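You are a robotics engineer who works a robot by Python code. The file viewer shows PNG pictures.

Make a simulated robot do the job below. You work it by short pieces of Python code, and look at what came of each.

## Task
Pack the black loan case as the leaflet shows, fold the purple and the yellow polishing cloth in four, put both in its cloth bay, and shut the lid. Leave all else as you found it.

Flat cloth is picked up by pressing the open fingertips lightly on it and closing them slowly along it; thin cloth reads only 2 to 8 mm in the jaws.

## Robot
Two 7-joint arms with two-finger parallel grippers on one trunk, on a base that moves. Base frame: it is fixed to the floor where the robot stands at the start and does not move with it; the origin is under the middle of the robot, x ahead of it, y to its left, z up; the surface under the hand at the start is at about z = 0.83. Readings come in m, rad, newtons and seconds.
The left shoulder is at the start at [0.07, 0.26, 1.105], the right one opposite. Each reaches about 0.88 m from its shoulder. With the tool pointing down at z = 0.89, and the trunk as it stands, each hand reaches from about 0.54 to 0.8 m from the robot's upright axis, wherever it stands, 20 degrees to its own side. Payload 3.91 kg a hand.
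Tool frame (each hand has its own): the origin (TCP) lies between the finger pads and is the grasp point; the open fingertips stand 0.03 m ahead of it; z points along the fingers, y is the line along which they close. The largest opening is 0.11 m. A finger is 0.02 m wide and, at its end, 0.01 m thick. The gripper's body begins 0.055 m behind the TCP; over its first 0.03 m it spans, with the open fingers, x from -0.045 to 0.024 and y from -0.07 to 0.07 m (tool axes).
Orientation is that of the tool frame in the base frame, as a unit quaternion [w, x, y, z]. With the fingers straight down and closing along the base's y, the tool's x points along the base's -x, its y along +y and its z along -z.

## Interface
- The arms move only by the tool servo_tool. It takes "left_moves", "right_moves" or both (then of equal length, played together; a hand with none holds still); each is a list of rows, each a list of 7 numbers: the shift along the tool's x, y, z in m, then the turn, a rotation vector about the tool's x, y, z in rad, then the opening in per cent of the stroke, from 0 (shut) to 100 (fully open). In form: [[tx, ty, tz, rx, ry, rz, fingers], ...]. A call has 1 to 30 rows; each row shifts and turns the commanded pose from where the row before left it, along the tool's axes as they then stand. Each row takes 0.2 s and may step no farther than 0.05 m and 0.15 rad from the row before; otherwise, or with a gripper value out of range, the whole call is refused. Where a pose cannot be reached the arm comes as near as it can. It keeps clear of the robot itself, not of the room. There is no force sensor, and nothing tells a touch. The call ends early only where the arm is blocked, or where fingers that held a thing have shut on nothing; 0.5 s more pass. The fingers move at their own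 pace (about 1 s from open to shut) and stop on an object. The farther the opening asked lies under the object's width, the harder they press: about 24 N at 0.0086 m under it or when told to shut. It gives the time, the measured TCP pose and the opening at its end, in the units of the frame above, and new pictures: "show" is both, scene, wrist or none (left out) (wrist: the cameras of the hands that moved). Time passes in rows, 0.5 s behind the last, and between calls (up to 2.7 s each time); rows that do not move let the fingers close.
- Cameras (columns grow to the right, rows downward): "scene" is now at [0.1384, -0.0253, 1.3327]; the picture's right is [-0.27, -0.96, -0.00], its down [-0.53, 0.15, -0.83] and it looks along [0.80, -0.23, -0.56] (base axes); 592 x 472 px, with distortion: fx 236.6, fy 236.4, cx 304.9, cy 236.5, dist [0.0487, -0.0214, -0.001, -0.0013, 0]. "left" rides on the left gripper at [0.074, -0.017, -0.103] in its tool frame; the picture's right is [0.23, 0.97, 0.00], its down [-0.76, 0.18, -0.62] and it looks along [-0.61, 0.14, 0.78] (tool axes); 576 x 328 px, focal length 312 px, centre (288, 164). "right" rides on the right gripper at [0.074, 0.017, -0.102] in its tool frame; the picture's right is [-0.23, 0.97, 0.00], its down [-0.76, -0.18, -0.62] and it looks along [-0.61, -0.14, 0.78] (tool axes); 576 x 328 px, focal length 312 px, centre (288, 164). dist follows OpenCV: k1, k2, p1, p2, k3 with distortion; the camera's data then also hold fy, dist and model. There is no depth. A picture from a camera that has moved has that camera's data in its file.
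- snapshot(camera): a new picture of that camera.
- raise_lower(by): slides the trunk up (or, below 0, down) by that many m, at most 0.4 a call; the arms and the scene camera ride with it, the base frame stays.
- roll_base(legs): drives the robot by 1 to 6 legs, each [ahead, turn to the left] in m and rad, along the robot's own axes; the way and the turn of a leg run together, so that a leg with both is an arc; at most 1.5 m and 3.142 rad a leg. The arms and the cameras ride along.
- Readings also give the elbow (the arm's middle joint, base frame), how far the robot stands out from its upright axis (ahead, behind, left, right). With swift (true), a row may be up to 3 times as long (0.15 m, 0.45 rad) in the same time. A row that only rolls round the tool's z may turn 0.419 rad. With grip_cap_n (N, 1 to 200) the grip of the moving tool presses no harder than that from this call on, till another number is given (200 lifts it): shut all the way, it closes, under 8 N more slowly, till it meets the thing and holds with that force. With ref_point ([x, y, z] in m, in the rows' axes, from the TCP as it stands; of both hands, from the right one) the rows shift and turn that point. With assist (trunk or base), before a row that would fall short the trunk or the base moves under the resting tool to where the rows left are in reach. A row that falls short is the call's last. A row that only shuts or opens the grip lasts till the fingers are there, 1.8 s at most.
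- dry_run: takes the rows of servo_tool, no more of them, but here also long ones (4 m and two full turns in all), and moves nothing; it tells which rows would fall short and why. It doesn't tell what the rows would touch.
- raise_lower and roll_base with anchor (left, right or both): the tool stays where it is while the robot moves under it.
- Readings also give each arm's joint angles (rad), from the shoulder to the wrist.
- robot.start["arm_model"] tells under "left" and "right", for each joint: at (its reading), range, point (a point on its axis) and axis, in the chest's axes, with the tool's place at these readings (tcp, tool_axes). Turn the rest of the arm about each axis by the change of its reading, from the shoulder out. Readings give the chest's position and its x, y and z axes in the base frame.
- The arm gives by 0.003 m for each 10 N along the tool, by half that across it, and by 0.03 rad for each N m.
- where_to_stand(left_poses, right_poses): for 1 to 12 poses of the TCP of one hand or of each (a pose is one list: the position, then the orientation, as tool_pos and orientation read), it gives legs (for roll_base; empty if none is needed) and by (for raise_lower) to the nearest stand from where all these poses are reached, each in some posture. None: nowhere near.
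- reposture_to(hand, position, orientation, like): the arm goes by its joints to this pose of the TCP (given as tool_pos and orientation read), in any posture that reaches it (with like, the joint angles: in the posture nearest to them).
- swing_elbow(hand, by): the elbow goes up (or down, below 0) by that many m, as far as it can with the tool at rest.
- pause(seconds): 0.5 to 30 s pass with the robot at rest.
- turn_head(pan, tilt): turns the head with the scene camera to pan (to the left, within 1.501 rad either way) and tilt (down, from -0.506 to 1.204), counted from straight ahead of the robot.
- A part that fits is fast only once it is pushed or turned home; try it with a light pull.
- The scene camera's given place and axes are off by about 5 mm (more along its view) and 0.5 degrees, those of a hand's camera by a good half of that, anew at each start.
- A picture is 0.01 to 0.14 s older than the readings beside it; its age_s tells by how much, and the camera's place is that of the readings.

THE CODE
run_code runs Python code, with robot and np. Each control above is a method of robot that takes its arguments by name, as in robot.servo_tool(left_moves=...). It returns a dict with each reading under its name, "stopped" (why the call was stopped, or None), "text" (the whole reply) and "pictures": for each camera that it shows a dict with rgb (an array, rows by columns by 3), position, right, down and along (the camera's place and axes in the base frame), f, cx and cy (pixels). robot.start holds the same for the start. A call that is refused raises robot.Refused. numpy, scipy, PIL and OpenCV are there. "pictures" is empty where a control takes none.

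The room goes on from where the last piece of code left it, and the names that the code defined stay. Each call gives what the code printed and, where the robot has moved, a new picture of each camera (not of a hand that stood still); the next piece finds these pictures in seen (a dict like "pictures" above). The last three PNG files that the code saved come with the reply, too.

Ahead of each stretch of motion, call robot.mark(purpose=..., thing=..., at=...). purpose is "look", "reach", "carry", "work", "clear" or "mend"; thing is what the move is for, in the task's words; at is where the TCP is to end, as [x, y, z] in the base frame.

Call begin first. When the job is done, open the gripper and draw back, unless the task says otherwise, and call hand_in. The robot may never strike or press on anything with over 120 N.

Request:
begin()

```text
The code runs in /workdir/runs/start0.
time_s: 0.0
left_tool_pos: [0.5257, 0.0416, 1.0026]
left_orientation: [-0.001, -0.001, 1.0, -0.001]
left_grip_width: 0.1099
left_joint angles: [2.037, 0.07, -1.759, 1.482, -1.459, 0.478, 2.967]
left_elbow: [0.412, 0.256, 1.27]
right_tool_pos: [0.4909, -0.3271, 1.0844]
right_orientation: [-0.001, 0.0, 1.0, 0.0]
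right_grip_width: 0.1099
right_joint angles: [2.536, 0.592, -2.325, 1.796, -1.297, 0.712, 2.571]
right_elbow: [0.273, -0.453, 1.361]
trunk travel left (down, up): [-0.615, 0.325]
robot x, y, heading: [0.0034, 0.0009, -0.005]
stands out: [0.57, 0.28, 0.33, 0.54]
chest position: [0.0002, -0.0001, 1.1045]
chest axes: [[1.0, 0.0, -0.0002], [0.0, 1.0, 0.0001], [0.0002, -0.0001, 1.0]]
head pan, tilt: [-0.278, 0.59]
at 0 s; pictures: scene, right, left
```

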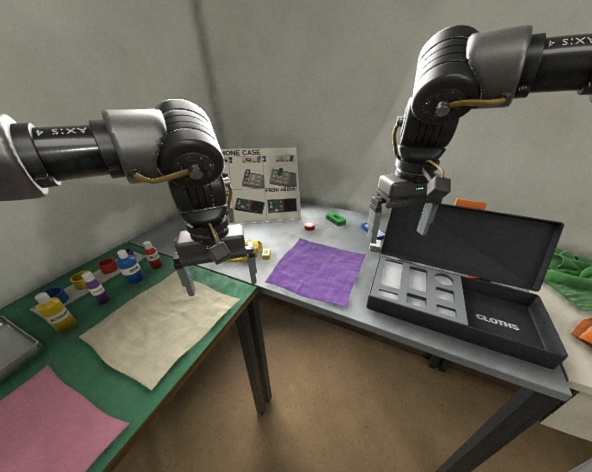

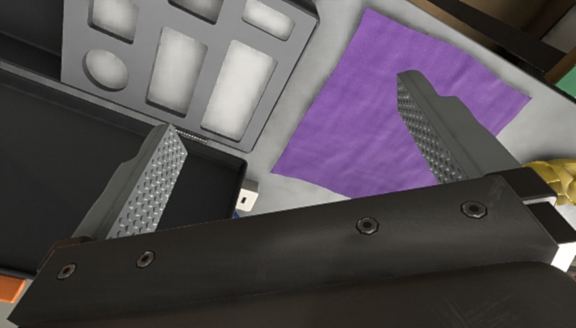

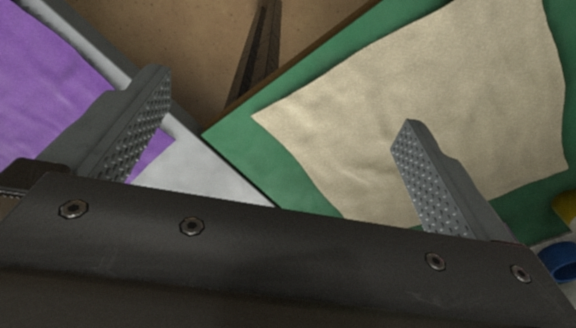

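```python
from PIL import Image
import cv2, os
print(robot.start.keys())
P=robot.start['pictures']
for k,v in P.items():
    print(k,{a:(b if a!='rgb' else b.shape) for a,b in v.items()})
def save(img,name,scale=1,box=None):
    im=Image.fromarray(img)
    if box: im=im.crop(box)
    im=im.resize((int(im.width*scale),int(im.height*scale)),Image.LANCZOS)
    im.save(name)
save(P['scene']['rgb'],'s0.png',2.5)
save(P['scene']['rgb'],'s1.png',7,(210,135,400,280))
print(robot.start['arm_model'])
print(os.getcwd(),os.listdir('.'))
```

```text
dict_keys(['stopped', 'text', 'time_s', 'left_tool_pos', 'left_orientation', 'left_grip_width', 'left_joint angles', 'left_elbow', 'right_tool_pos', 'right_orientation', 'right_grip_width', 'right_joint angles', 'right_elbow', 'trunk travel left (down, up)', 'robot x, y, heading', 'stands out', 'chest position', 'chest axes', 'head pan, tilt', 'pictures', 'arm_model'])
scene {'position': array([ 0.1384, -0.0253,  1.3327]), 'right': array([-2.742e-01, -9.617e-01, -1.000e-04]), 'down': array([-0.5347,  0.1525, -0.8311]), 'along': array([ 0.7993, -0.2279, -0.5561]), 'f': 236.6, 'cx': 304.9, 'cy': 236.5, 'fy': 236.4, 'dist': array([ 0.0487, -0.0214, -0.001 , -0.0013,  0.    ]), 'model': 'radial', 'age_s': 0.02, 'rgb': (472, 592, 3)}
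right {'position': array([ 0.4178, -0.3099,  1.1864]), 'right': array([ 2.277e-01,  9.737e-01, -9.000e-04]), 'down': array([ 0.7625, -0.1778,  0.6221]), 'along': array([ 0.6056, -0.1424, -0.7829]), 'f': 312.2, 'cx': 288.0, 'cy': 164.0, 'age_s': 0.021, 'rgb': (328, 576, 3)}
left {'position': array([0.4528, 0.0237, 1.1052]), 'right': array([-0.2278,  0.9738, -0.0012]), 'down': array([0.7631, 0.1792, 0.6208]), 'along': array([ 0.6048,  0.1405, -0.7839]), 'f': 312.2, 'cx': 288.0, 'cy': 164.0, 'age_s': 0.021, 'rgb': (328, 576, 3)}
{'left': {'at': [2.03697, 0.06981, -1.76016, 1.48213, -1.45979, 0.47909, 2.96689], 'range': [[-1.15192, 2.96706], [-0.40143, 2.56563], [-2.56563, 2.56563], [0.03491, 2.51327], [-1.46608, 1.46608], [-2.00713, 2.00713], [-3.00197, 3.00197]], 'point': [[0.0698, 0.1879, 0.0001], [0.0698, 0.2603, 0.0001], [0.171, 0.2682, 0.051], [0.4115, 0.2563, 0.1655], [0.4907, 0.0361, 0.1572], [0.5257, 0.0422, 0.0884], [0.5256, 0.0421, 0.0334]], 'axis': [[0.0, -1.0, 0.0001], [-0.4496, 0.0001, 0.8932], [-0.8911, -0.0698, -0.4485], [0.4298, 0.1876, -0.8832], [-0.8746, -0.1563, -0.4589], [-0.1751, 0.9845, -0.0016], [0.002, 0.0019, 1.0]], 'slides': [False, False, False, False, False, False, False], 'tcp': [0.5253, 0.0419, -0.1016], 'tool_axes': [[-1.0, -0.0013, 0.002], [-0.0013, 1.0, -0.0019], [-0.002, -0.0019, -1.0]]}, 'right': {'at': [2.53579, 0.59254, -2.32408, 1.79629, -1.29695, 0.7114, 2.57035], 'range': [[-1.15192, 2.96706], [-0.40143, 2.56563], [-2.56563, 2.56563], [0.03491, 2.51327], [-1.46608, 1.46608], [-2.00713, 2.00713], [-3.00197, 3.00197]], 'point': [[0.0698, -0.1877, 0.0001], [0.0698, -0.26, 0.0001], [0.1234, -0.3234, 0.0775], [0.2732, -0.4525, 0.2565], [0.4481, -0.2994, 0.229], [0.4906, -0.3268, 0.1703], [0.4906, -0.3268, 0.1153]], 'axis': [[0.0, -1.0, 0.0001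], [0.8221, -0.0001, -0.5693], [0.4723, -0.5584, 0.682], [-0.3822, 0.5675, 0.7293], [0.6379, -0.409, 0.6526], [0.5403, 0.8415, -0.0007], [-0.0008, -0.0004, -1.0]], 'slides': [False, False, False, False, False, False, False], 'tcp': [0.4905, -0.3268, -0.0197], 'tool_axes': [[-1.0, -0.0004, 0.0008], [-0.0004, 1.0, -0.0004], [-0.0008, -0.0004, -1.0]]}}
/workdir/runs/start0 ['now.json', '.link', 's0.png', '.new', '.mark', '.shown', 's1.png', 'printed.txt', 'pics']
at 0 s; pictures: s0.png, s1.png
```

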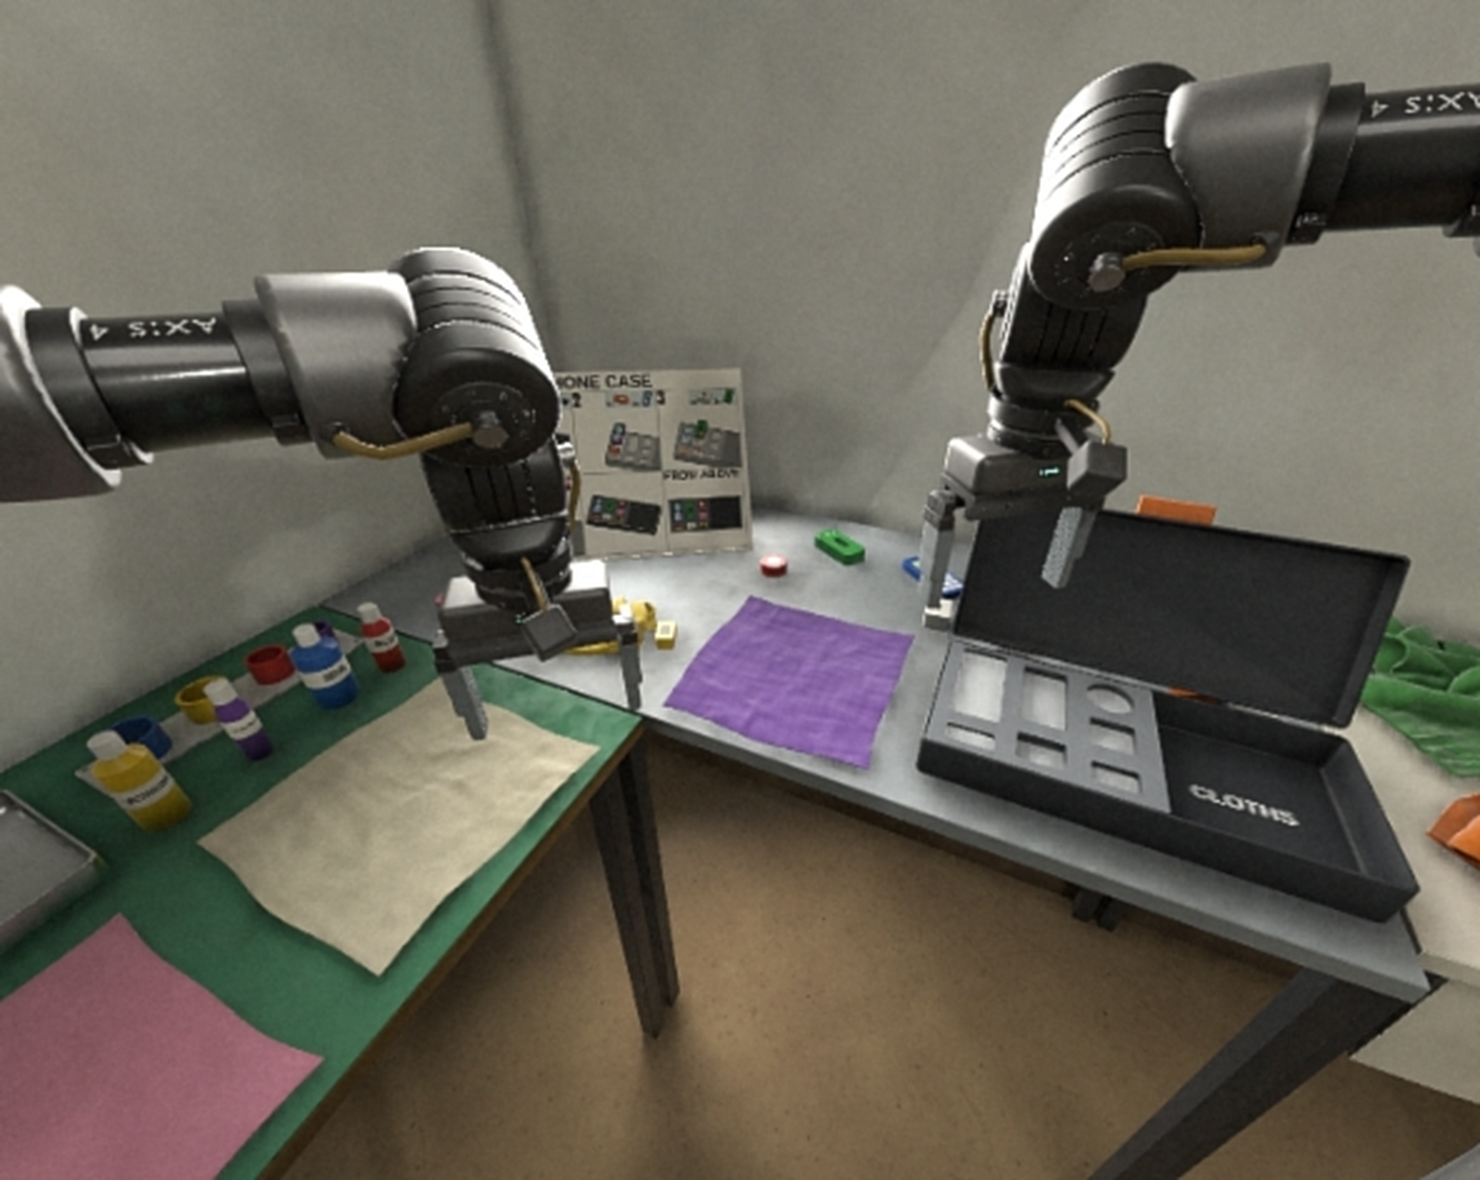

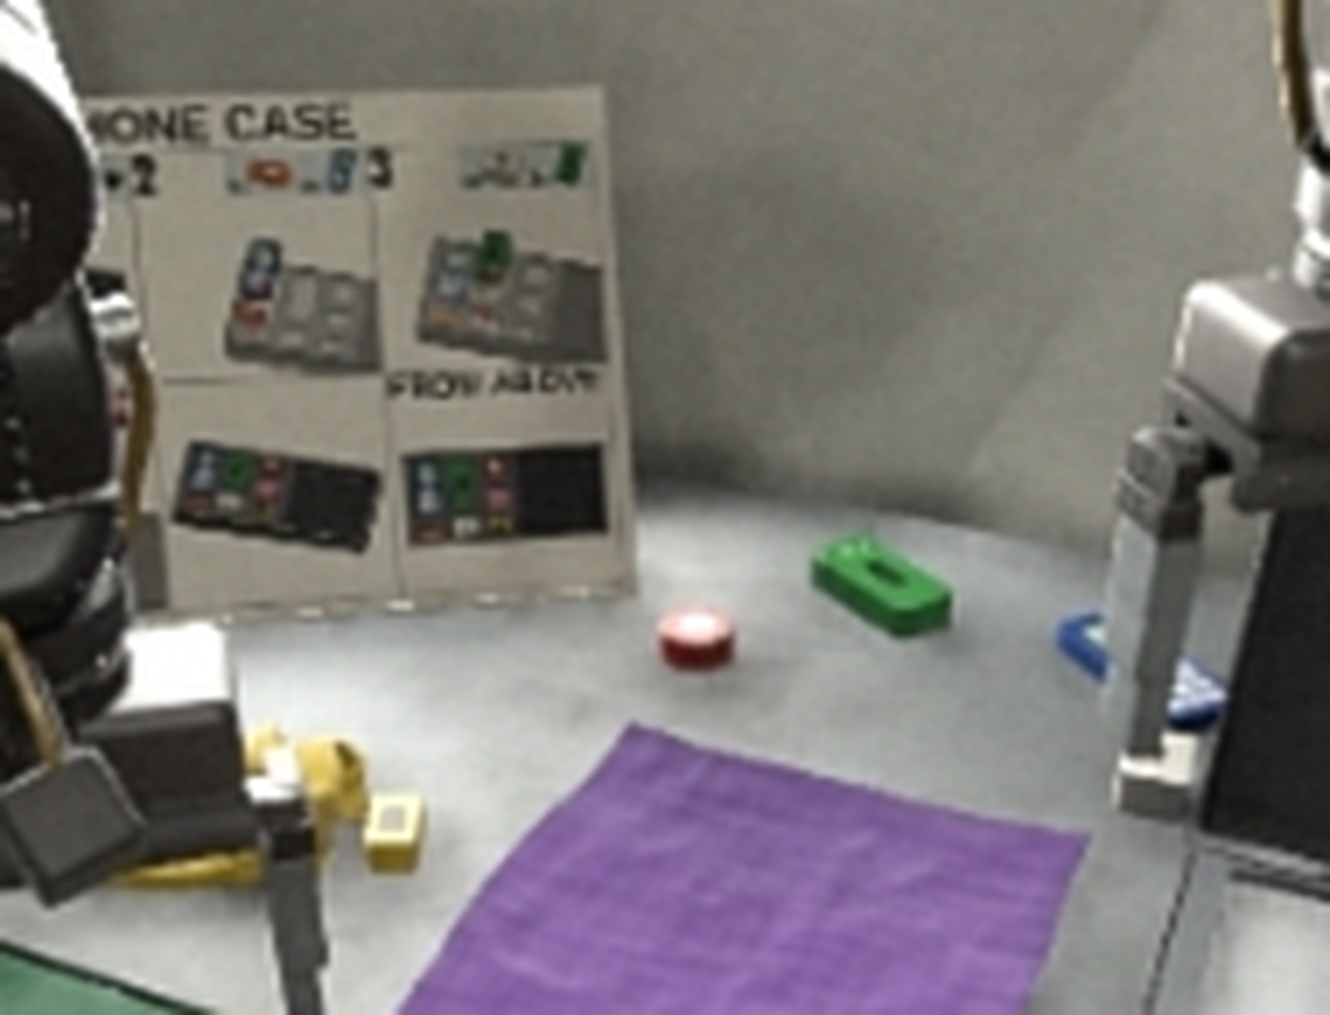

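```python
from scipy.spatial.transform import Rotation as Rot
np.set_printoptions(precision=4,suppress=True,linewidth=160)
def Kof(c): return np.array([[c['f'],0,c['cx']],[0,c.get('fy',c['f']),c['cy']],[0,0,1.]])
def Rof(c): return np.array([c['right'],c['down'],c['along']]).T
def ray(c,u,v):
    d=c.get('dist',None)
    if d is not None:
        p=cv2.undistortPointsIter(np.array([[[u,v]]],float),Kof(c),np.array(d,float),None,None,(cv2.TERM_CRITERIA_COUNT,30,1e-9))[0,0]
    else: p=[(u-c['cx'])/c['f'],(v-c['cy'])/c['f']]
    r=Rof(c)@np.array([p[0],p[1],1.]); return r/np.linalg.norm(r)
def onz(c,u,v,z):
    r=ray(c,u,v); o=np.array(c['position']); return o+r*(z-o[2])/r[2]
def proj(c,pts):
    pts=np.atleast_2d(np.array(pts,float)); q=(pts-np.array(c['position']))@Rof(c)
    x=q[:,0]/q[:,2]; y=q[:,1]/q[:,2]
    d=c.get('dist',None)
    if d is not None:
        k1,k2,p1,p2,k3=d; r2=x*x+y*y; f=1+k1*r2+k2*r2*r2+k3*r2**3
        bad=r2>3.2
        x,y=x*f+2*p1*x*y+p2*(r2+2*x*x), y*f+p1*(r2+2*y*y)+2*p2*x*y
        x[bad]=1e3
    uv=np.c_[c['f']*x+c['cx'],c.get('fy',c['f'])*y+c['cy']]
    uv[q[:,2]<=0]=-1e4
    return uv
def tri(obs):
    A=np.zeros((3,3));b=np.zeros(3)
    for c,u,v in obs:
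        r=ray(c,u,v);M=np.eye(3)-np.outer(r,r);A+=M;b+=M@np.array(c['position'])
    p=np.linalg.solve(A,b)
    return p,[np.round(proj(c,p)[0]-[u,v],1) for c,u,v in obs]
def top(c,z,xr,yr,res=0.001,name=None,grid=0.05,Rm=None,o=None):
    # rows: x decreasing, cols: y decreasing (optionally in a turned frame)
    xs=np.arange(xr[1],xr[0],-res); ys=np.arange(yr[1],yr[0],-res)
    X,Y=np.meshgrid(xs,ys,indexing='ij')
    pts=np.c_[X.ravel(),Y.ravel(),np.full(X.size,z)]
    if Rm is not None: pts=pts@Rm.T
    if o is not None: pts=pts+o
    uv=proj(c,pts).astype(np.float32)
    im=cv2.remap(c['rgb'],uv[:,0].reshape(X.shape),uv[:,1].reshape(X.shape),cv2.INTER_CUBIC)
    im=np.ascontiguousarray(im)
    if grid:
        ov=im.copy()
        for x in np.arange(np.ceil(xr[0]/grid)*grid,xr[1],grid):
            r=int(round((xr[1]-x)/res)); cv2.line(ov,(0,r),(im.shape[1],r),(0,255,255),1)
        for y in np.arange(np.ceil(yr[0]/grid)*grid,yr[1],grid):
            r=int(round((yr[1]-y)/res)); cv2.line(ov,(r,0),(r,im.shape[0]),(0,255,255),1)
        im=cv2.addWeighted(ov,0.3,im,0.7,0)
        for x in np.arange(np.ceil(xr[0]/grid)*grid,xr[1],grid):
            r=int(round((xr[1]-x)/res)); cv2.putText(im,'%.2f'%x,(2,r-2),0,0.4,(255,255,0),1)
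        for y in np.arange(np.ceil(yr[0]/grid)*grid,yr[1],grid):
            r=int(round((yr[1]-y)/res)); cv2.putText(im,'%.2f'%y,(r+2,12),0,0.4,(255,255,0),1)
    if name: Image.fromarray(im).save(name)
    return im
S0=P['scene'];R0=P['right'];L0=P['left']
top(S0,0.83,(-0.1,1.3),(-1.1,0.7),0.00125,'t0.png',0.1)
top(R0,0.83,(0.3,0.9),(-0.75,0.05),0.001,'t1.png')
top(L0,0.83,(0.3,0.9),(-0.3,0.5),0.001,'t2.png');
```

```text
at 0 s; pictures: t0.png, t1.png, t2.png
```

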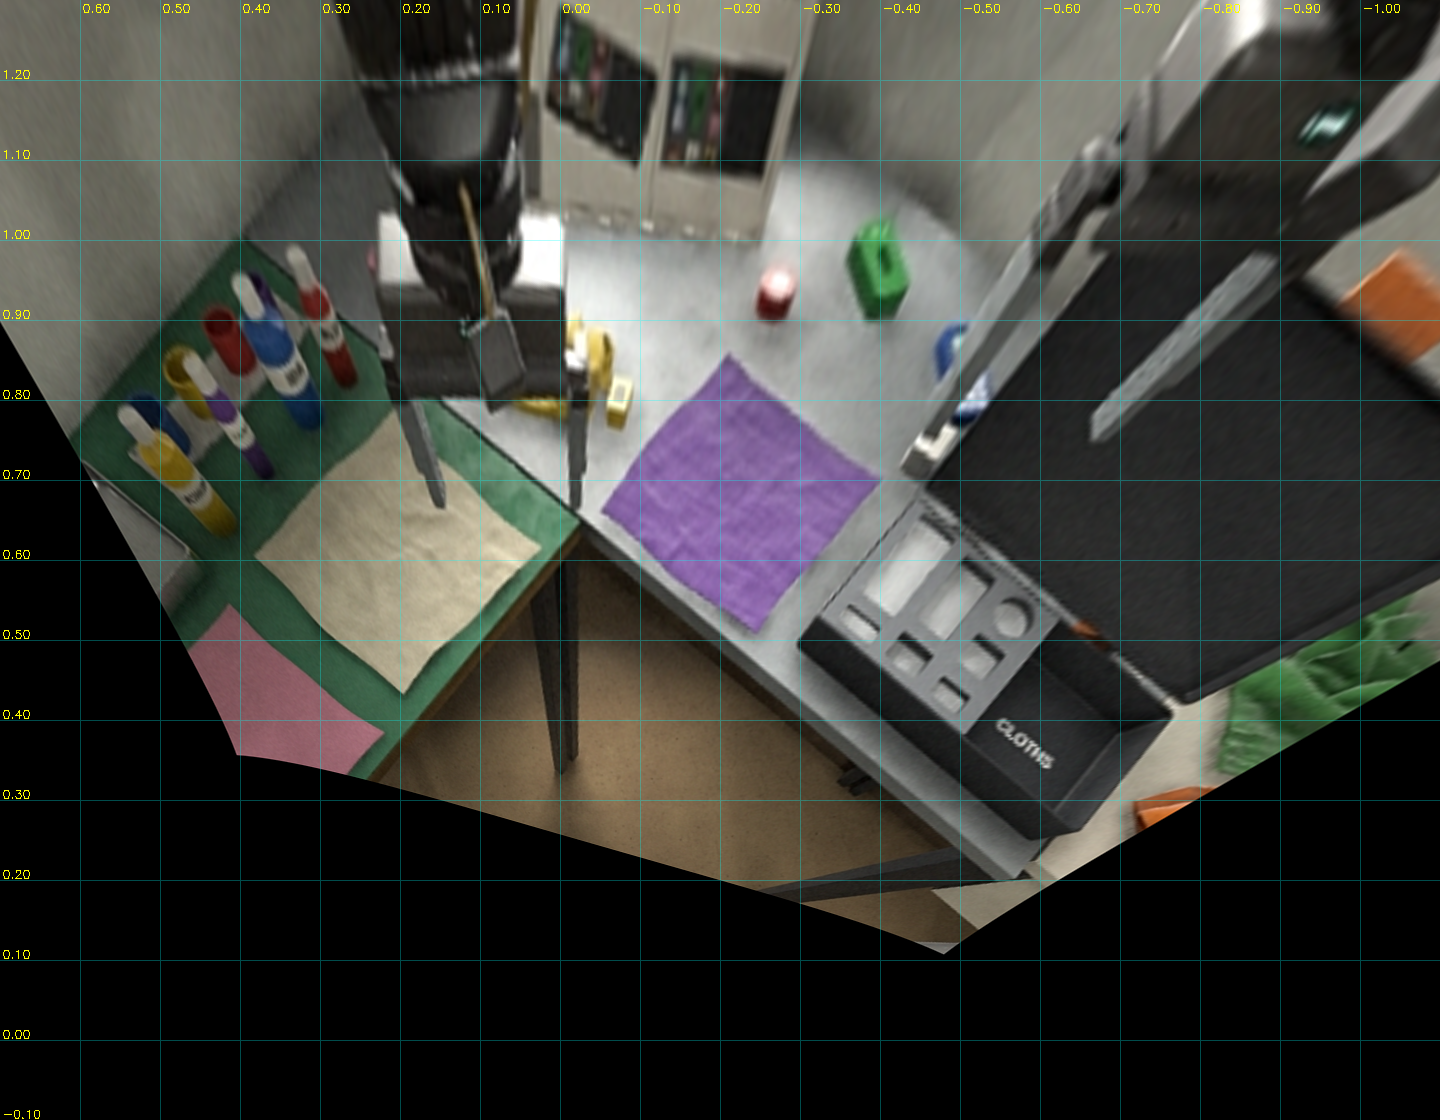

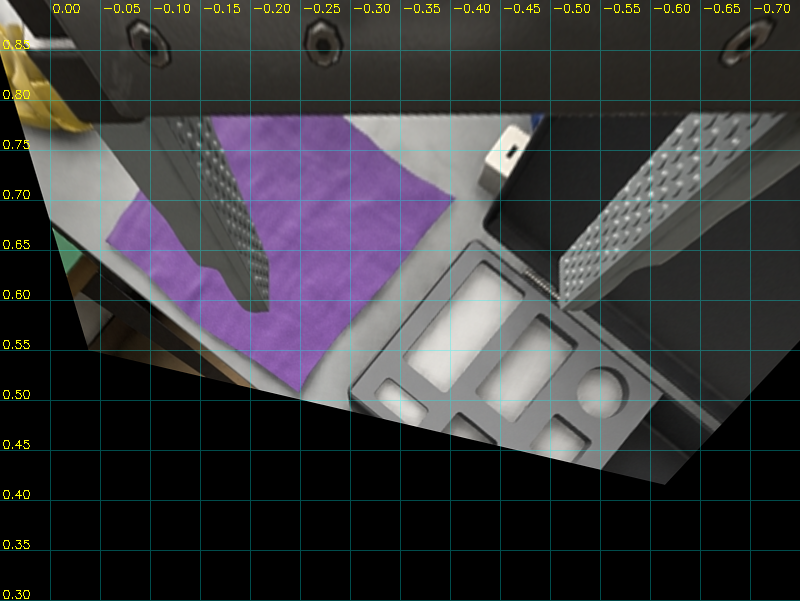

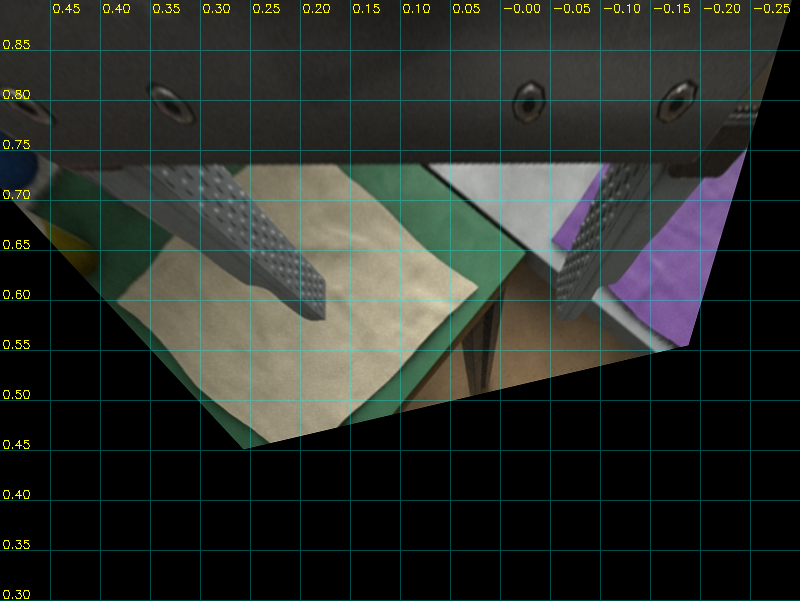

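```python
robot.mark(purpose="look",thing="black loan case and the room around it",at=[0.49,-0.327,1.084])
r=robot.turn_head(pan=-1.15,tilt=0.75)
print(r['text'])
S1=r['pictures']['scene']
save(S1['rgb'],'s0.png',2.5)
top(S1,0.83,(-0.7,1.0),(-1.3,0.2),0.0015,'t0.png',0.1);
```

```text
time_s: 1.6
left_tool_pos: [0.5257, 0.0416, 1.0026]
left_orientation: [-0.001, -0.001, 1.0, -0.001]
left_grip_width: 0.1099
left_joint angles: [2.037, 0.07, -1.759, 1.482, -1.459, 0.478, 2.967]
left_elbow: [0.412, 0.256, 1.27]
right_tool_pos: [0.4909, -0.3271, 1.0844]
right_orientation: [-0.001, 0.0, 1.0, 0.0]
right_grip_width: 0.1099
right_joint angles: [2.536, 0.592, -2.325, 1.796, -1.297, 0.712, 2.571]
right_elbow: [0.273, -0.453, 1.361]
trunk travel left (down, up): [-0.615, 0.325]
robot x, y, heading: [0.0034, 0.0009, -0.005]
stands out: [0.57, 0.28, 0.33, 0.54]
chest position: [0.0002, -0.0001, 1.1045]
chest axes: [[1.0, 0.0, -0.0002], [0.0, 1.0, 0.0001], [0.0002, -0.0001, 1.0]]
head pan, tilt: [-1.152, 0.749]
at 2 s; pictures: scene, s0.png, t0.png
```

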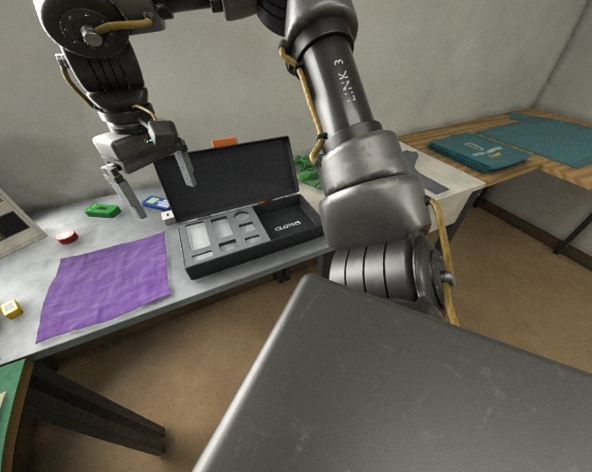

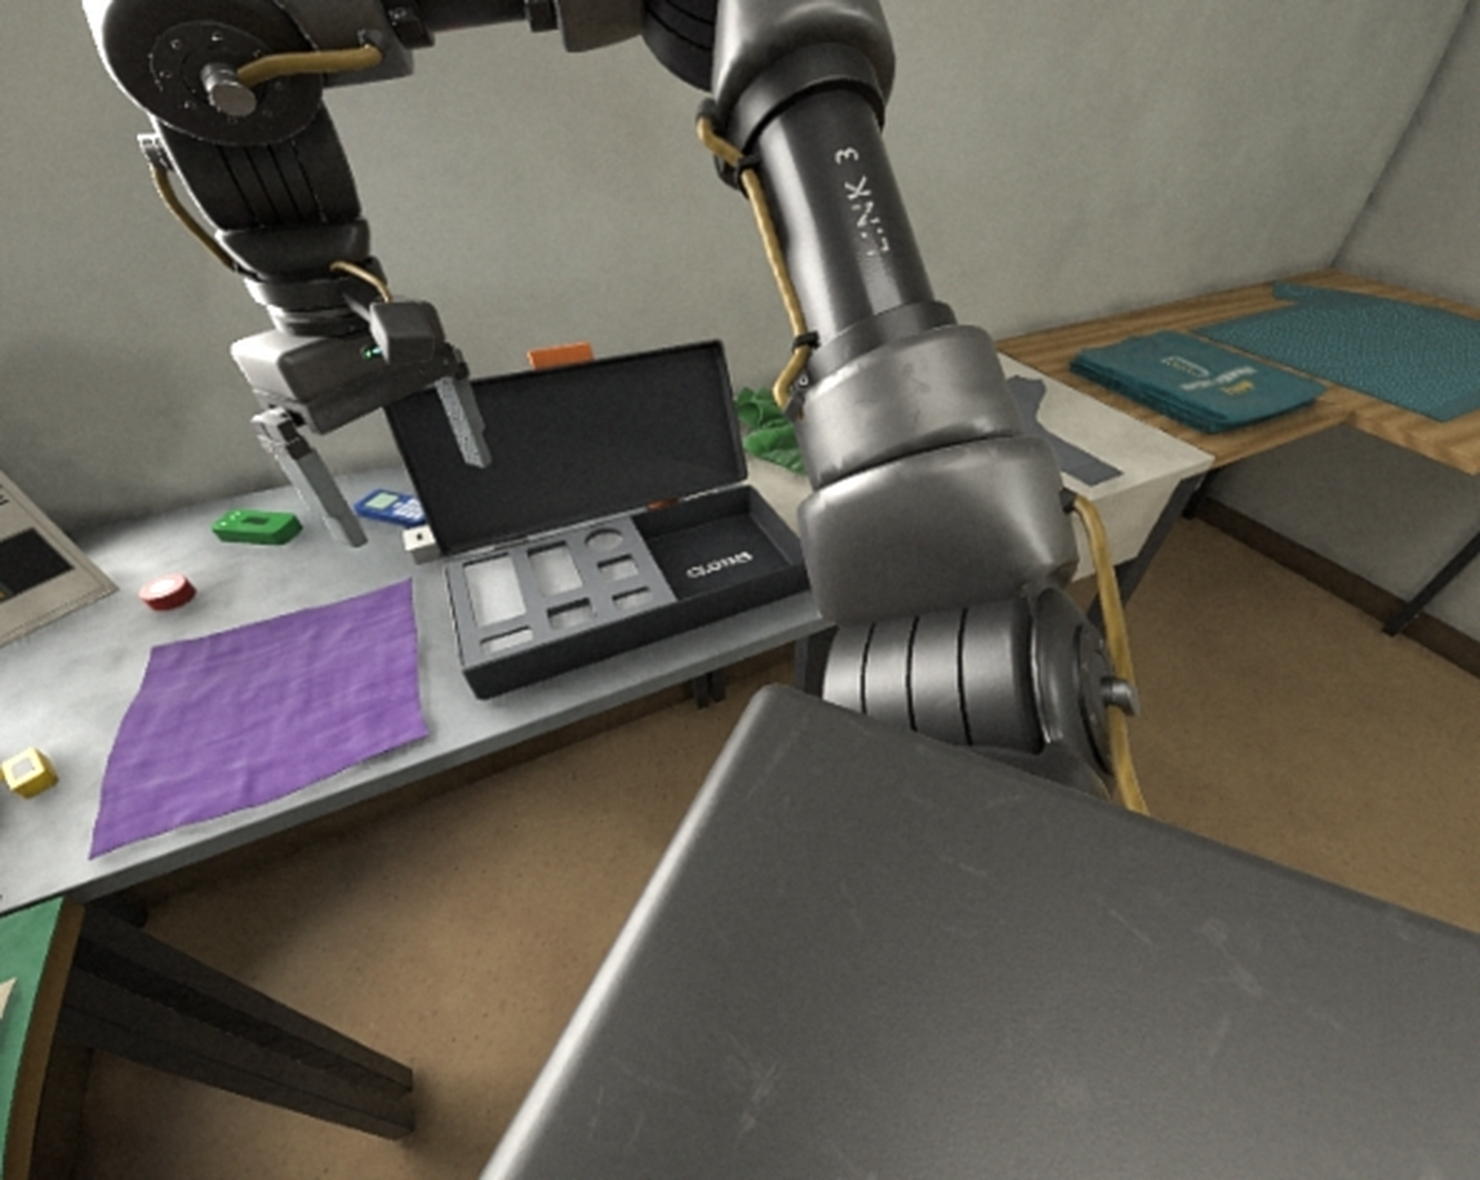

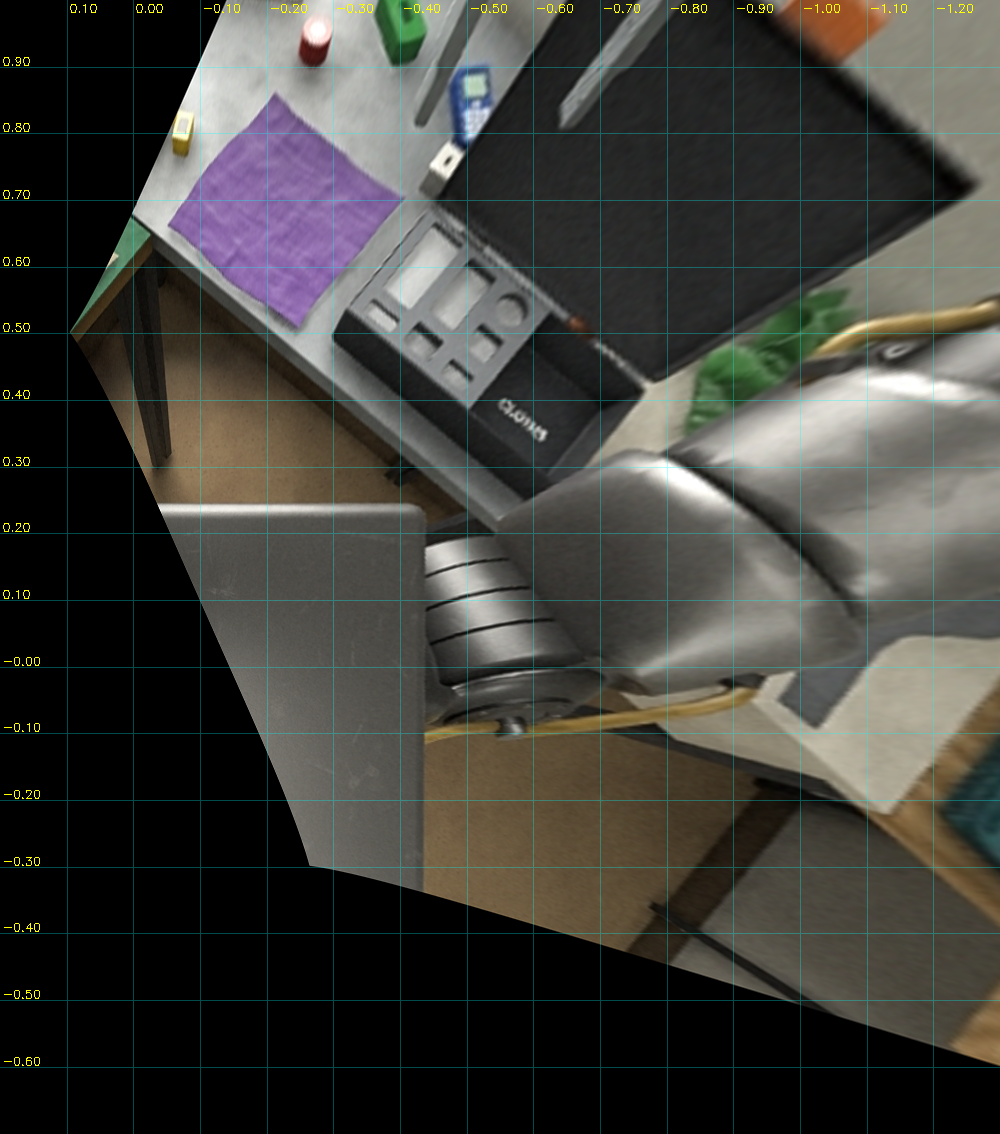

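```python
from scipy.optimize import least_squares
AM=robot.start['arm_model']
def q2R(q): return Rot.from_quat([q[1],q[2],q[3],q[0]]).as_matrix()
def R2q(R):
    x,y,z,w=Rot.from_matrix(R).as_quat(); return [float(w),float(x),float(y),float(z)]
def rv(a): return Rot.from_rotvec(a).as_matrix()
def Rz(a): return rv([0,0,a])
def rod(k,t):
    K=np.array([[0,-k[2],k[1]],[k[2],0,-k[0]],[-k[1],k[0],0]]); return np.eye(3)+np.sin(t)*K+(1-np.cos(t))*K@K
MM={h:dict(at=np.array(AM[h]['at']),pt=np.array(AM[h]['point']),ax=np.array([np.array(a)/np.linalg.norm(a) for a in AM[h]['axis']]),tcp=np.array(AM[h]['tcp']),R=Rot.from_matrix(np.array(AM[h]['tool_axes']).T).as_matrix(),rng=np.array(AM[h]['range'])) for h in AM}
def fk(h,q,full=False):
    m=MM[h];R=np.eye(3);t=np.zeros(3);pts=[];axs=[]
    for i in range(7):
        pts.append(R@m['pt'][i]+t);axs.append(R@m['ax'][i])
        Ri=rod(m['ax'][i],q[i]-m['at'][i]); ti=m['pt'][i]-Ri@m['pt'][i]
        t=R@ti+t;R=R@Ri
    p=R@m['tcp']+t;Rt=R@m['R']
    return (p,Rt,np.array(pts),np.array(axs)) if full else (p,Rt)
def ik(h,p,R,q0,iters=120,margin=0.03):
    m=MM[h];q=np.array(q0,float);lo=m['rng'][:,0]+margin;hi=m['rng'][:,1]-margin;q=np.clip(q,lo,hi)
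    for it in range(iters):
        pp,RR,pts,axs=fk(h,q,True)
        e=np.r_[p-pp,0.3*Rot.from_matrix(R@RR.T).as_rotvec()]
        if np.linalg.norm(e)<3e-4: break
        J=np.r_[np.cross(axs,pp-pts).T,0.3*axs.T]
        w=np.ones(7)
        for k in range(3):
            Jw=J*w; dq=w*(Jw.T@np.linalg.solve(Jw@Jw.T+2e-4*np.eye(6),e))
            bad=((q<=lo+1e-6)&(dq<0))|((q>=hi-1e-6)&(dq>0))
            if not bad.any(): break
            w[bad]=0
        n=np.abs(dq).max()
        if n>0.3: dq*=0.3/n
        q=np.clip(q+dq,lo,hi)
    return q,np.linalg.norm(e)
ST=dict(r)
def upd(r):
    for k,v in r.items():
        if k not in('pictures','text'): ST[k]=v
    return r
def pose(h): return np.array(ST[h+'_tool_pos']),q2R(ST[h+'_orientation'])
for h in MM:
    print(h,fk(h,np.zeros(7),True))
# table frame
a=onz(S0,256,286,0.83);b=onz(S0,570,393,0.83);print(a,b,np.degrees(np.arctan2(*(a-b)[1::-1]))-90)
print(robot.dry_run(left_moves=[[0,0,-0.05,0,0,0,100]])['text'])
import inspect
print([m for m in dir(robot) if not m.startswith('_')])
```

```text
left (array([ 0.0698,  0.2602, -0.8778]), array([[-1.    ,  0.    ,  0.0001],
       [ 0.    ,  1.    , -0.0001],
       [-0.0001, -0.0001, -1.    ]]), array([[ 0.0698,  0.1879,  0.0001],
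       [ 0.0698,  0.2603,  0.0001],
       [ 0.0698,  0.2603, -0.1135],
       [ 0.1008,  0.2602, -0.3783],
       [ 0.0698,  0.2601, -0.6104],
       [ 0.0698,  0.2601, -0.6878],
       [ 0.0698,  0.2601, -0.7428]]), array([[ 0.    , -1.    ,  0.0001],
       [ 1.    ,  0.    ,  0.0002],
       [-0.0001,  0.0001,  1.    ],
       [ 0.0001, -1.    ,  0.0001],
       [ 1.    ,  0.    ,  0.0001],
       [ 0.    , -1.    ,  0.0001],
       [-0.0001,  0.0001,  1.    ]]))
right (array([ 0.0699, -0.2601, -0.8778]), array([[-1.    ,  0.0001,  0.    ],
       [ 0.0001,  1.    , -0.0001],
       [-0.    , -0.0001, -1.    ]]), array([[ 0.0698, -0.1877,  0.0001],
       [ 0.0698, -0.26  ,  0.0001],
       [ 0.0698, -0.26  , -0.1134],
       [ 0.1009, -0.2601, -0.3783],
       [ 0.0699, -0.2601, -0.6103],
       [ 0.0699, -0.2601, -0.6878],
       [ 0.0699, -0.2601, -0.7428]]), array([[ 0.    , -1.    ,  0.0001],
       [-1.    , -0.    , -0.0001],
       [ 0.0001, -0.0001, -1.    ],
       [ 0.    , -1.    ,  0.0001],
       [-1.    , -0.    , -0.    ],
       [ 0.    , -1.    ,  0.0002],
       [ 0.    , -0.0001, -1.    ]]))
[ 0.6512 -0.0241  0.83  ] [ 0.2064 -0.5696  0.83  ] -39.19689753937857
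every row is in reach
['Refused', 'start']
at 2 s; pictures: scene
```

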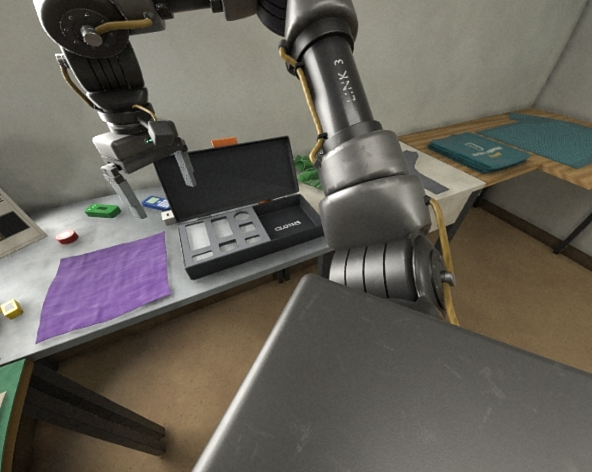

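```python
RD=np.diag([-1.,1,-1])
def down(yaw=0,pitch=0,roll=0):
    # yaw about z; pitch>0: fingers point forward (along the yaw heading); roll about the heading
    return Rz(yaw)@rv([0,-pitch,0])@rv([roll,0,0])@RD
import time
t=time.time()
seeds={'nat':[0.6,0.3,0,1.0,0,-1.5,0],'out':[1.2,0.8,-1.2,1.3,-1.0,-0.5,1.0],'start':list(MM['left']['at'])}
for dz in (0,0.1,0.2,0.3):
    print('trunk',dz)
    for x in np.arange(0.8,0.24,-0.05):
        s=''
        for y in np.arange(0.8,-0.31,-0.1):
            c=''
            for k,q0 in seeds.items():
                q,e=ik('left',np.array([x,y,0.86-1.1045-dz]),down(0),q0,iters=40)
                c+=k[0] if e<1e-3 else '.'
            s+=c+' '
        print('%.2f'%x,s)
print(time.time()-t)
```

```text
trunk 0
0.80 ... ... ... ... ... ... ... ... ... ... ... ... 
0.75 ... ... ... ... ... n.. n.. ... ... ... ... ... 
0.70 ... ... ... n.. n.. .os .os n.. n.. ... ... ... 
0.65 ... ... n.. .os .os .os .os .os .os ... ... ... 
0.60 ... n.. .os .os .os .os .os .os .os ... ... ... 
0.55 ... n.. .os .os .os .os .os .os .os ... ... ... 
0.50 ... .os .os .os .os .os .os ... ... ... ... ... 
0.45 n.. .os .os .os .os .os ... ... ... ... ... ... 
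0.40 ... .os .os .os .os ... ... ... ... ... ... ... 
0.35 .os ... ... .os .os ... ... ... ... ... ... ... 
0.30 .o. .o. .o. ... ... ... ... ... ... ... ... ... 
0.25 .o. .o. .o. ... ... ... ... ... ... ... ... ... 
trunk 0.1
0.80 ... ... ... ... ... ... ... ... ... ... ... ... 
0.75 ... ... ... ... ... ... ... ... ... ... ... ... 
0.70 ... ... ... no. no. nos nos no. ... ... ... ... 
0.65 ... ... n.. nos nos .os nos nos n.. ... ... ... 
0.60 ... ... nos .os .os .os .os .os nos ... ... ... 
0.55 ... n.. nos .os .os .os .os .os .os ... ... ... 
0.50 ... nos .os .os .os .os .os .os ... .os ... ... 
0.45 n.. .os .os .os .os .os ... ... ... ... ... ... 
0.40 nos .os .os .os .os .os ... ... ... ... ... ... 
0.35 nos .os .os .os .os ... ... ... ... ... ... ... 
0.30 nos .os .os .os .os ... ... ... ... ... ... ... 
0.25 .os .os .os .os ... ... ... ... ... ... ... ... 
trunk 0.2
0.80 ... ... ... ... ... ... ... ... ... ... ... ... 
0.75 ... ... ... ... ... ... ... ... ... ... ... ... 
0.70 ... ... ... ... ... no. no. ... ... ... ... ... 
0.65 ... ... ... no. nos nos nos nos no. ... ... ... 
0.60 ... ... n.. nos nos nos nos nos nos ... ... ... 
0.55 ... ... nos nos nos nos nos nos nos ... ... ... 
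0.50 ... nos nos nos nos .os .os nos nos .os ... ... 
0.45 ... nos nos nos .os .os .os .os nos nos ... ... 
0.40 nos nos nos .os .os .os .os ... ... n.. ... ... 
0.35 nos nos .os .os .os .os ... ... ... n.. ... ... 
0.30 nos nos .os .os .os .os ... ... ... ... ... ... 
0.25 nos nos .os .os .os ... ... ... ... ... ... ... 
trunk 0.3
0.80 ... ... ... ... ... ... ... ... ... ... ... ... 
0.75 ... ... ... ... ... ... ... ... ... ... ... ... 
0.70 ... ... ... ... ... ... ... ... ... ... ... ... 
0.65 ... ... ... ... ... no. no. ... ... ... ... ... 
0.60 ... ... ... n.. nos nos nos nos no. ... ... ... 
0.55 ... ... n.. nos nos nos nos nos nos ... ... ... 
0.50 ... ... nos nos nos nos nos nos nos nos ... ... 
0.45 ... nos nos nos nos nos nos nos nos nos ... ... 
0.40 ... nos nos nos nos nos nos nos nos nos ... ... 
0.35 ... nos nos nos nos nos nos nos nos nos ... ... 
0.30 nos nos nos nos nos nos nos n.. n.. n.. ... ... 
0.25 nos nos nos nos nos nos n.. n.. n.. n.. ... ... 
10.30083441734314
at 2 s; pictures: none, as the robot has not moved
```

```python
TH=np.radians(-39.2); RT=Rz(TH)
def T(p): return RT.T@np.array(p,float)      # base -> table frame (u,v,z)
def B(p): return RT@np.array(p,float)
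print('leg foot',onz(S0,262,414,0),T(onz(S0,262,414,0)),T(onz(S1,163,452,0)))
print('far leg',T(onz(S0,438,370,0)),T(onz(S1,283,282,0)))
save(S0['rgb'],'s0.png',6,(255,190,420,320))
save(R0['rgb'],'s1.png',2.5)
save(S0['rgb'],'s2.png',6,(355,185,592,385))
```

```text
leg foot [0.6561 0.0371 0.    ] [0.485  0.4435 0.    ] [0.4878 0.451  0.    ]
far leg [ 1.0387 -0.3265  0.    ] [ 1.0442 -0.3094  0.    ]
at 2 s; pictures: s0.png, s1.png, s2.png
```

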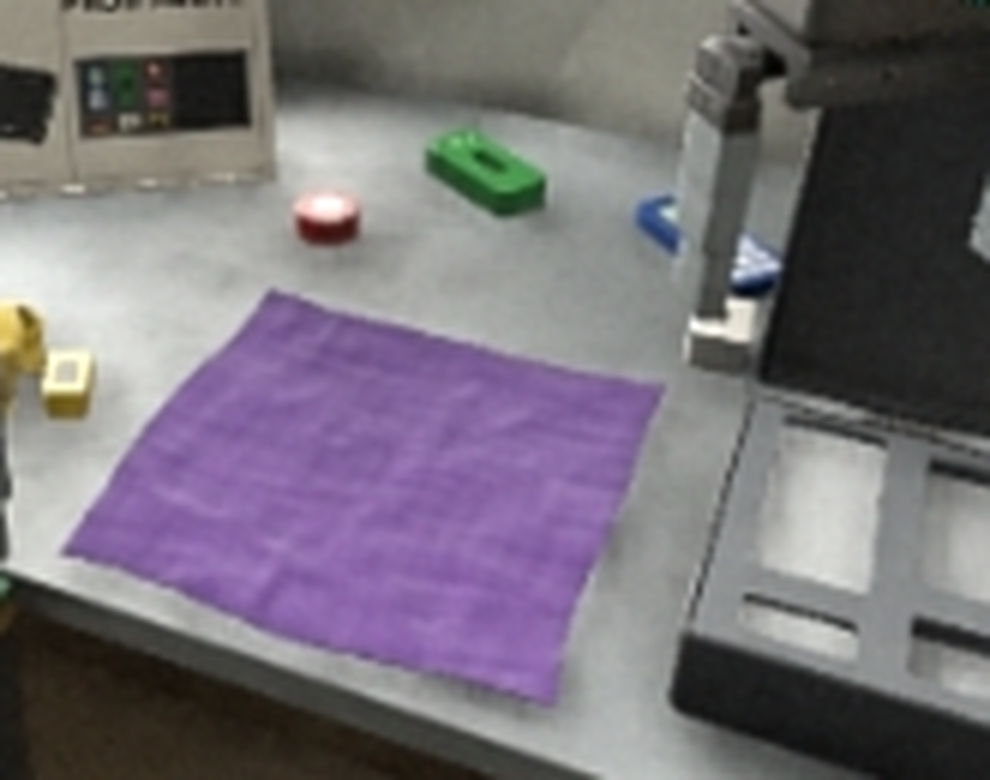

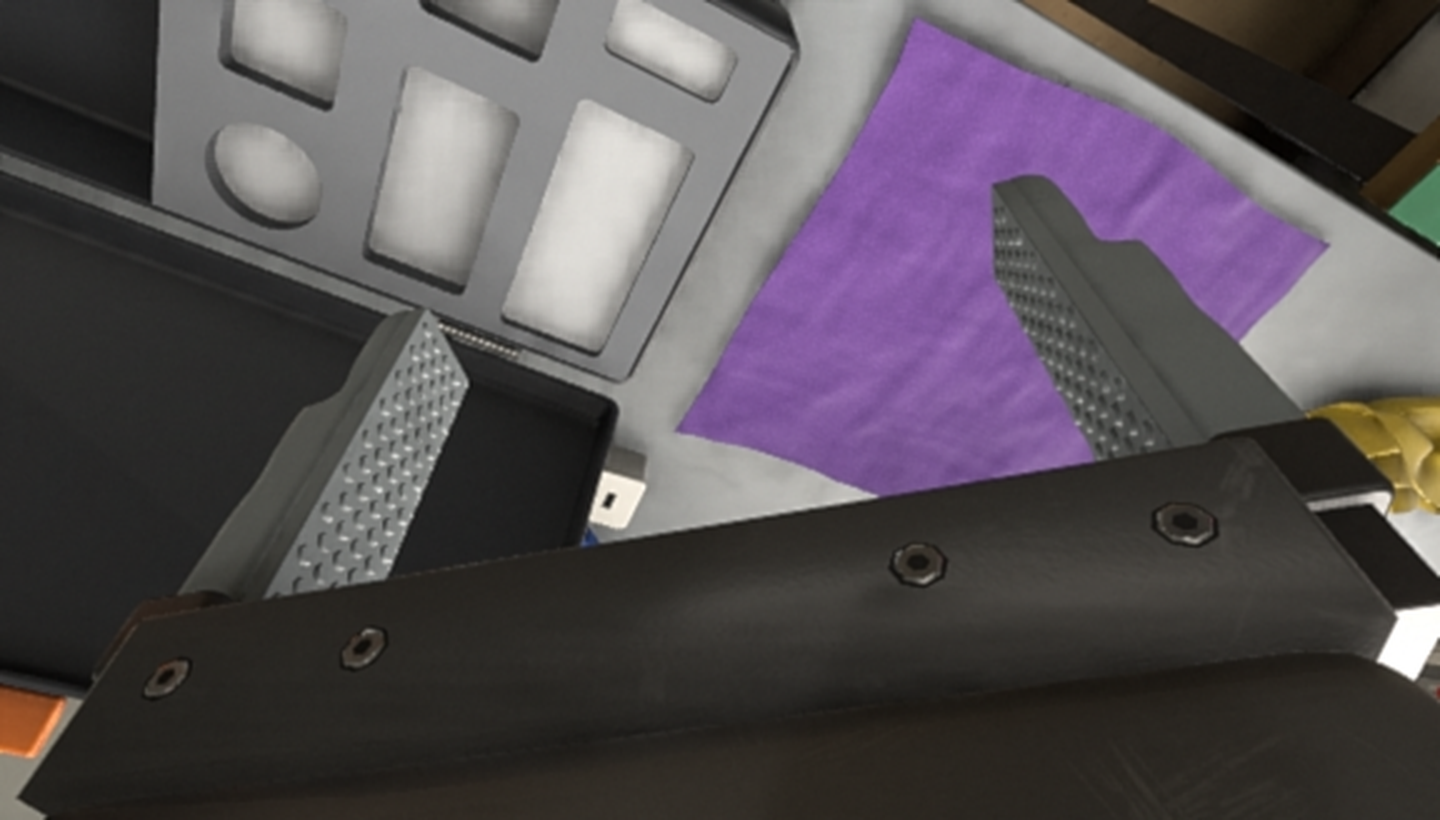

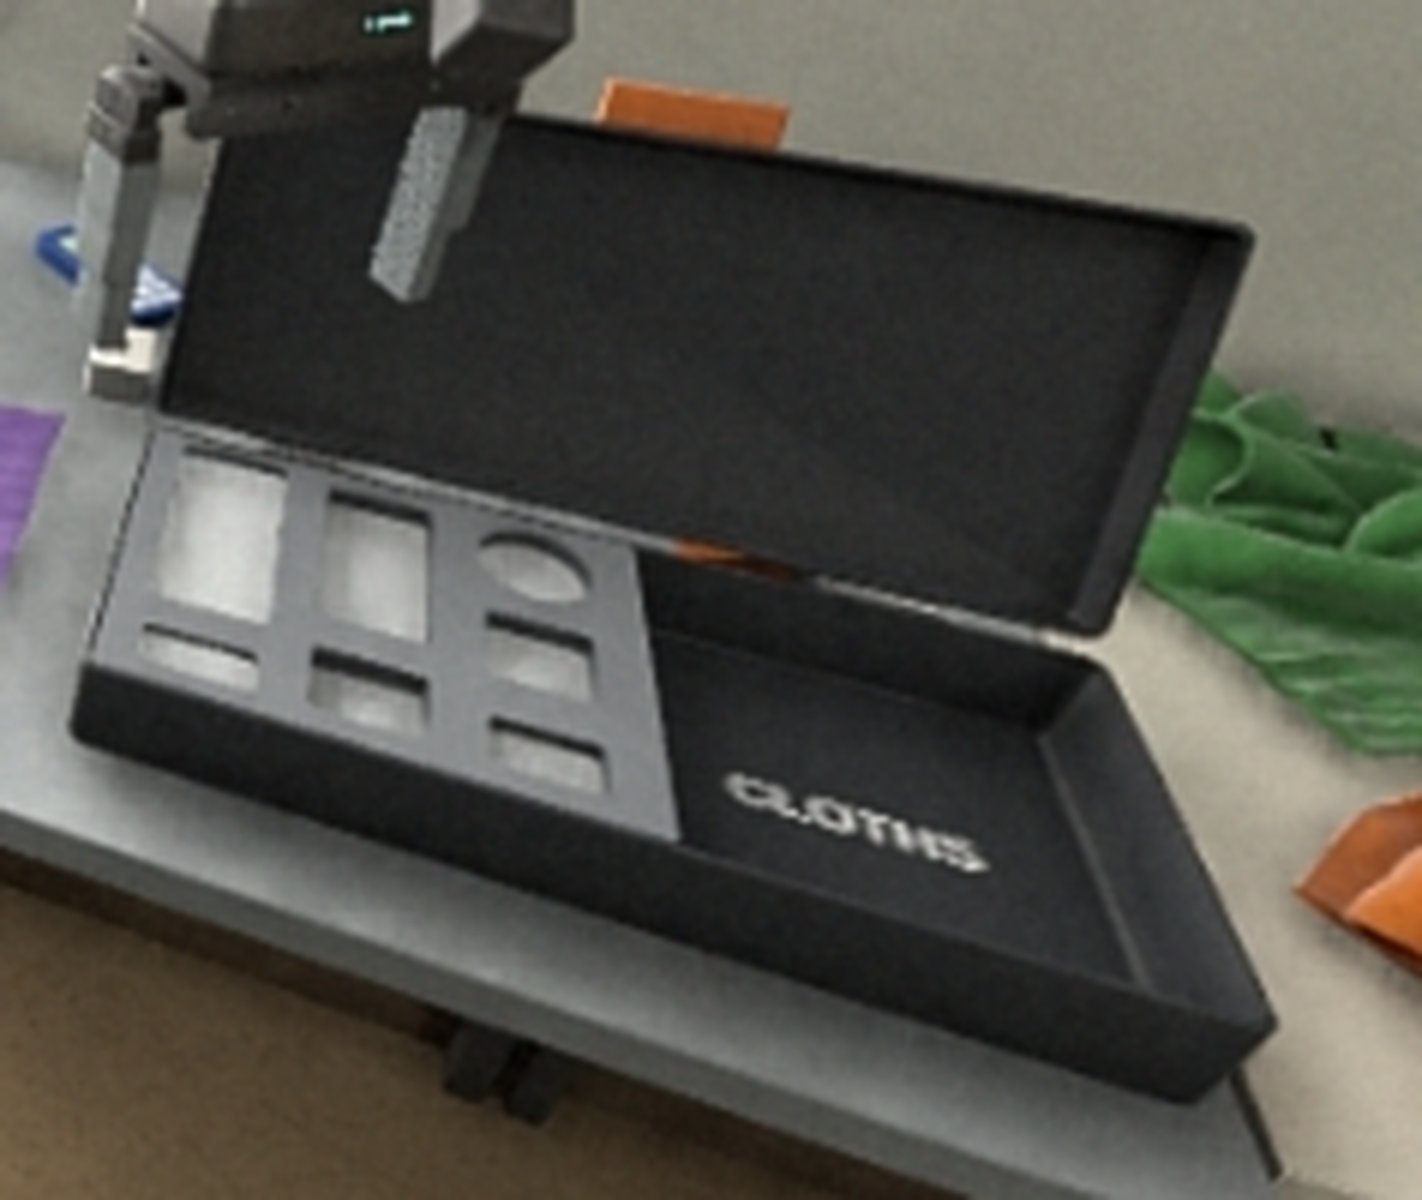

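```python
def a0(x,y): return (S0,255+x/6-0.5,190+y/6-0.5)
def a2(x,y): return (S0,355+x/6-0.5,185+y/6-0.5)
def r0(x,y): return (R0,x/2.5-0.5,y/2.5-0.5)
def s1(x,y): return (S1,x/2.5-0.5,y/2.5-0.5)
for n,o in dict(FR=[a0(555,706),r0(917,17),s1(431,735)],BR=[a0(666,385),r0(677,431),s1(411,578)],FL=[a0(63,551),r0(1329,243),s1(89,858)],
   caseFL=[a2(84,660),r0(797,42)],caseBL=[a2(158,425),r0(627,378)],foamBR=[a2(636,545),r0(153,205)],tabL=[a2(608,79),r0(52,757)],round=[a2(534,567),r0(263,175)],
   lidTR=[a2(1252,228),s1(724,342)],lidBL=[a2(160,410),r0(617,400)]).items():
    p,e=tri(o);print(n,T(p),e)
```

```text
FR [0.5505 0.1298 0.8283] [array([0.4, 0.3]), array([0. , 0.3]), array([-0.4,  0.1])]
BR [0.799  0.1306 0.8307] [array([ 0.3, -0.2]), array([-0.1,  0.1]), array([-0.1,  0.5])]
FL [0.5462 0.378  0.8292] [array([0.3, 0.3]), array([1.9, 2.1]), array([1.3, 0.3])]
caseFL [0.5737 0.0834 0.8726] [array([0.8, 0.5]), array([1.8, 1.5])]
caseBL [0.7392 0.0803 0.8814] [array([0.1, 0. ]), array([0.1, 0.1])]
foamBR [ 0.7525 -0.1351  0.8684] [array([-0.1,  0. ]), array([-0.3,  0. ])]
tabL [ 0.9239 -0.0882  1.0231] [array([-0.1,  0.3]), array([-0.7,  0.8])]
round [ 0.7164 -0.0923  0.8698] [array([ 0.4, -0. ]), array([1. , 0.2])]
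lidTR [ 0.9019 -0.3417  1.006 ] [array([-0. ,  0.1]), array([ 0., -0.])]
lidBL [0.7557 0.0813 0.879 ] [array([0.1, 0. ]), array([0.1, 0.1])]
at 2 s; pictures: none, as the robot has not moved
```

```python
def PQ(p,R): return [float(x) for x in p]+R2q(R)
for poses in ([(0.99,0.29)],[(0.99,0.29),(0.96,0.137),(0.6,0.8)],[(0.99,0.29),(0.62,0.0),(0.6,0.8)],[(1.05,0.29)],[(1.1,0.2)]):
    try:
        r=robot.where_to_stand(left_poses=[PQ(B([u,v,0.865]),down(TH)) for u,v in poses])
        print(poses,r['text'])
    except Exception as e: print(e)
```

```text
[(0.99, 0.29)] legs: [[0.0, -0.464], [0.5031, 0.0], [0.0, 0.202]]
by: 0.0
[(0.99, 0.29), (0.96, 0.137), (0.6, 0.8)] legs: [[0.0, -0.541], [0.4373, 0.0], [0.0, 0.017]]
by: 0.0
[(0.99, 0.29), (0.62, 0.0), (0.6, 0.8)] legs: [[0.0, -0.244], [0.3092, 0.0], [0.0, -0.803]]
by: 0.0
[(1.05, 0.29)] legs: [[0.0, -0.464], [0.5031, 0.0], [0.0, -0.059]]
by: 0.0
[(1.1, 0.2)] legs: [[0.0, -0.588], [0.5408, 0.0], [0.0, 0.065]]
by: 0.0
at 2 s; pictures: scene
```

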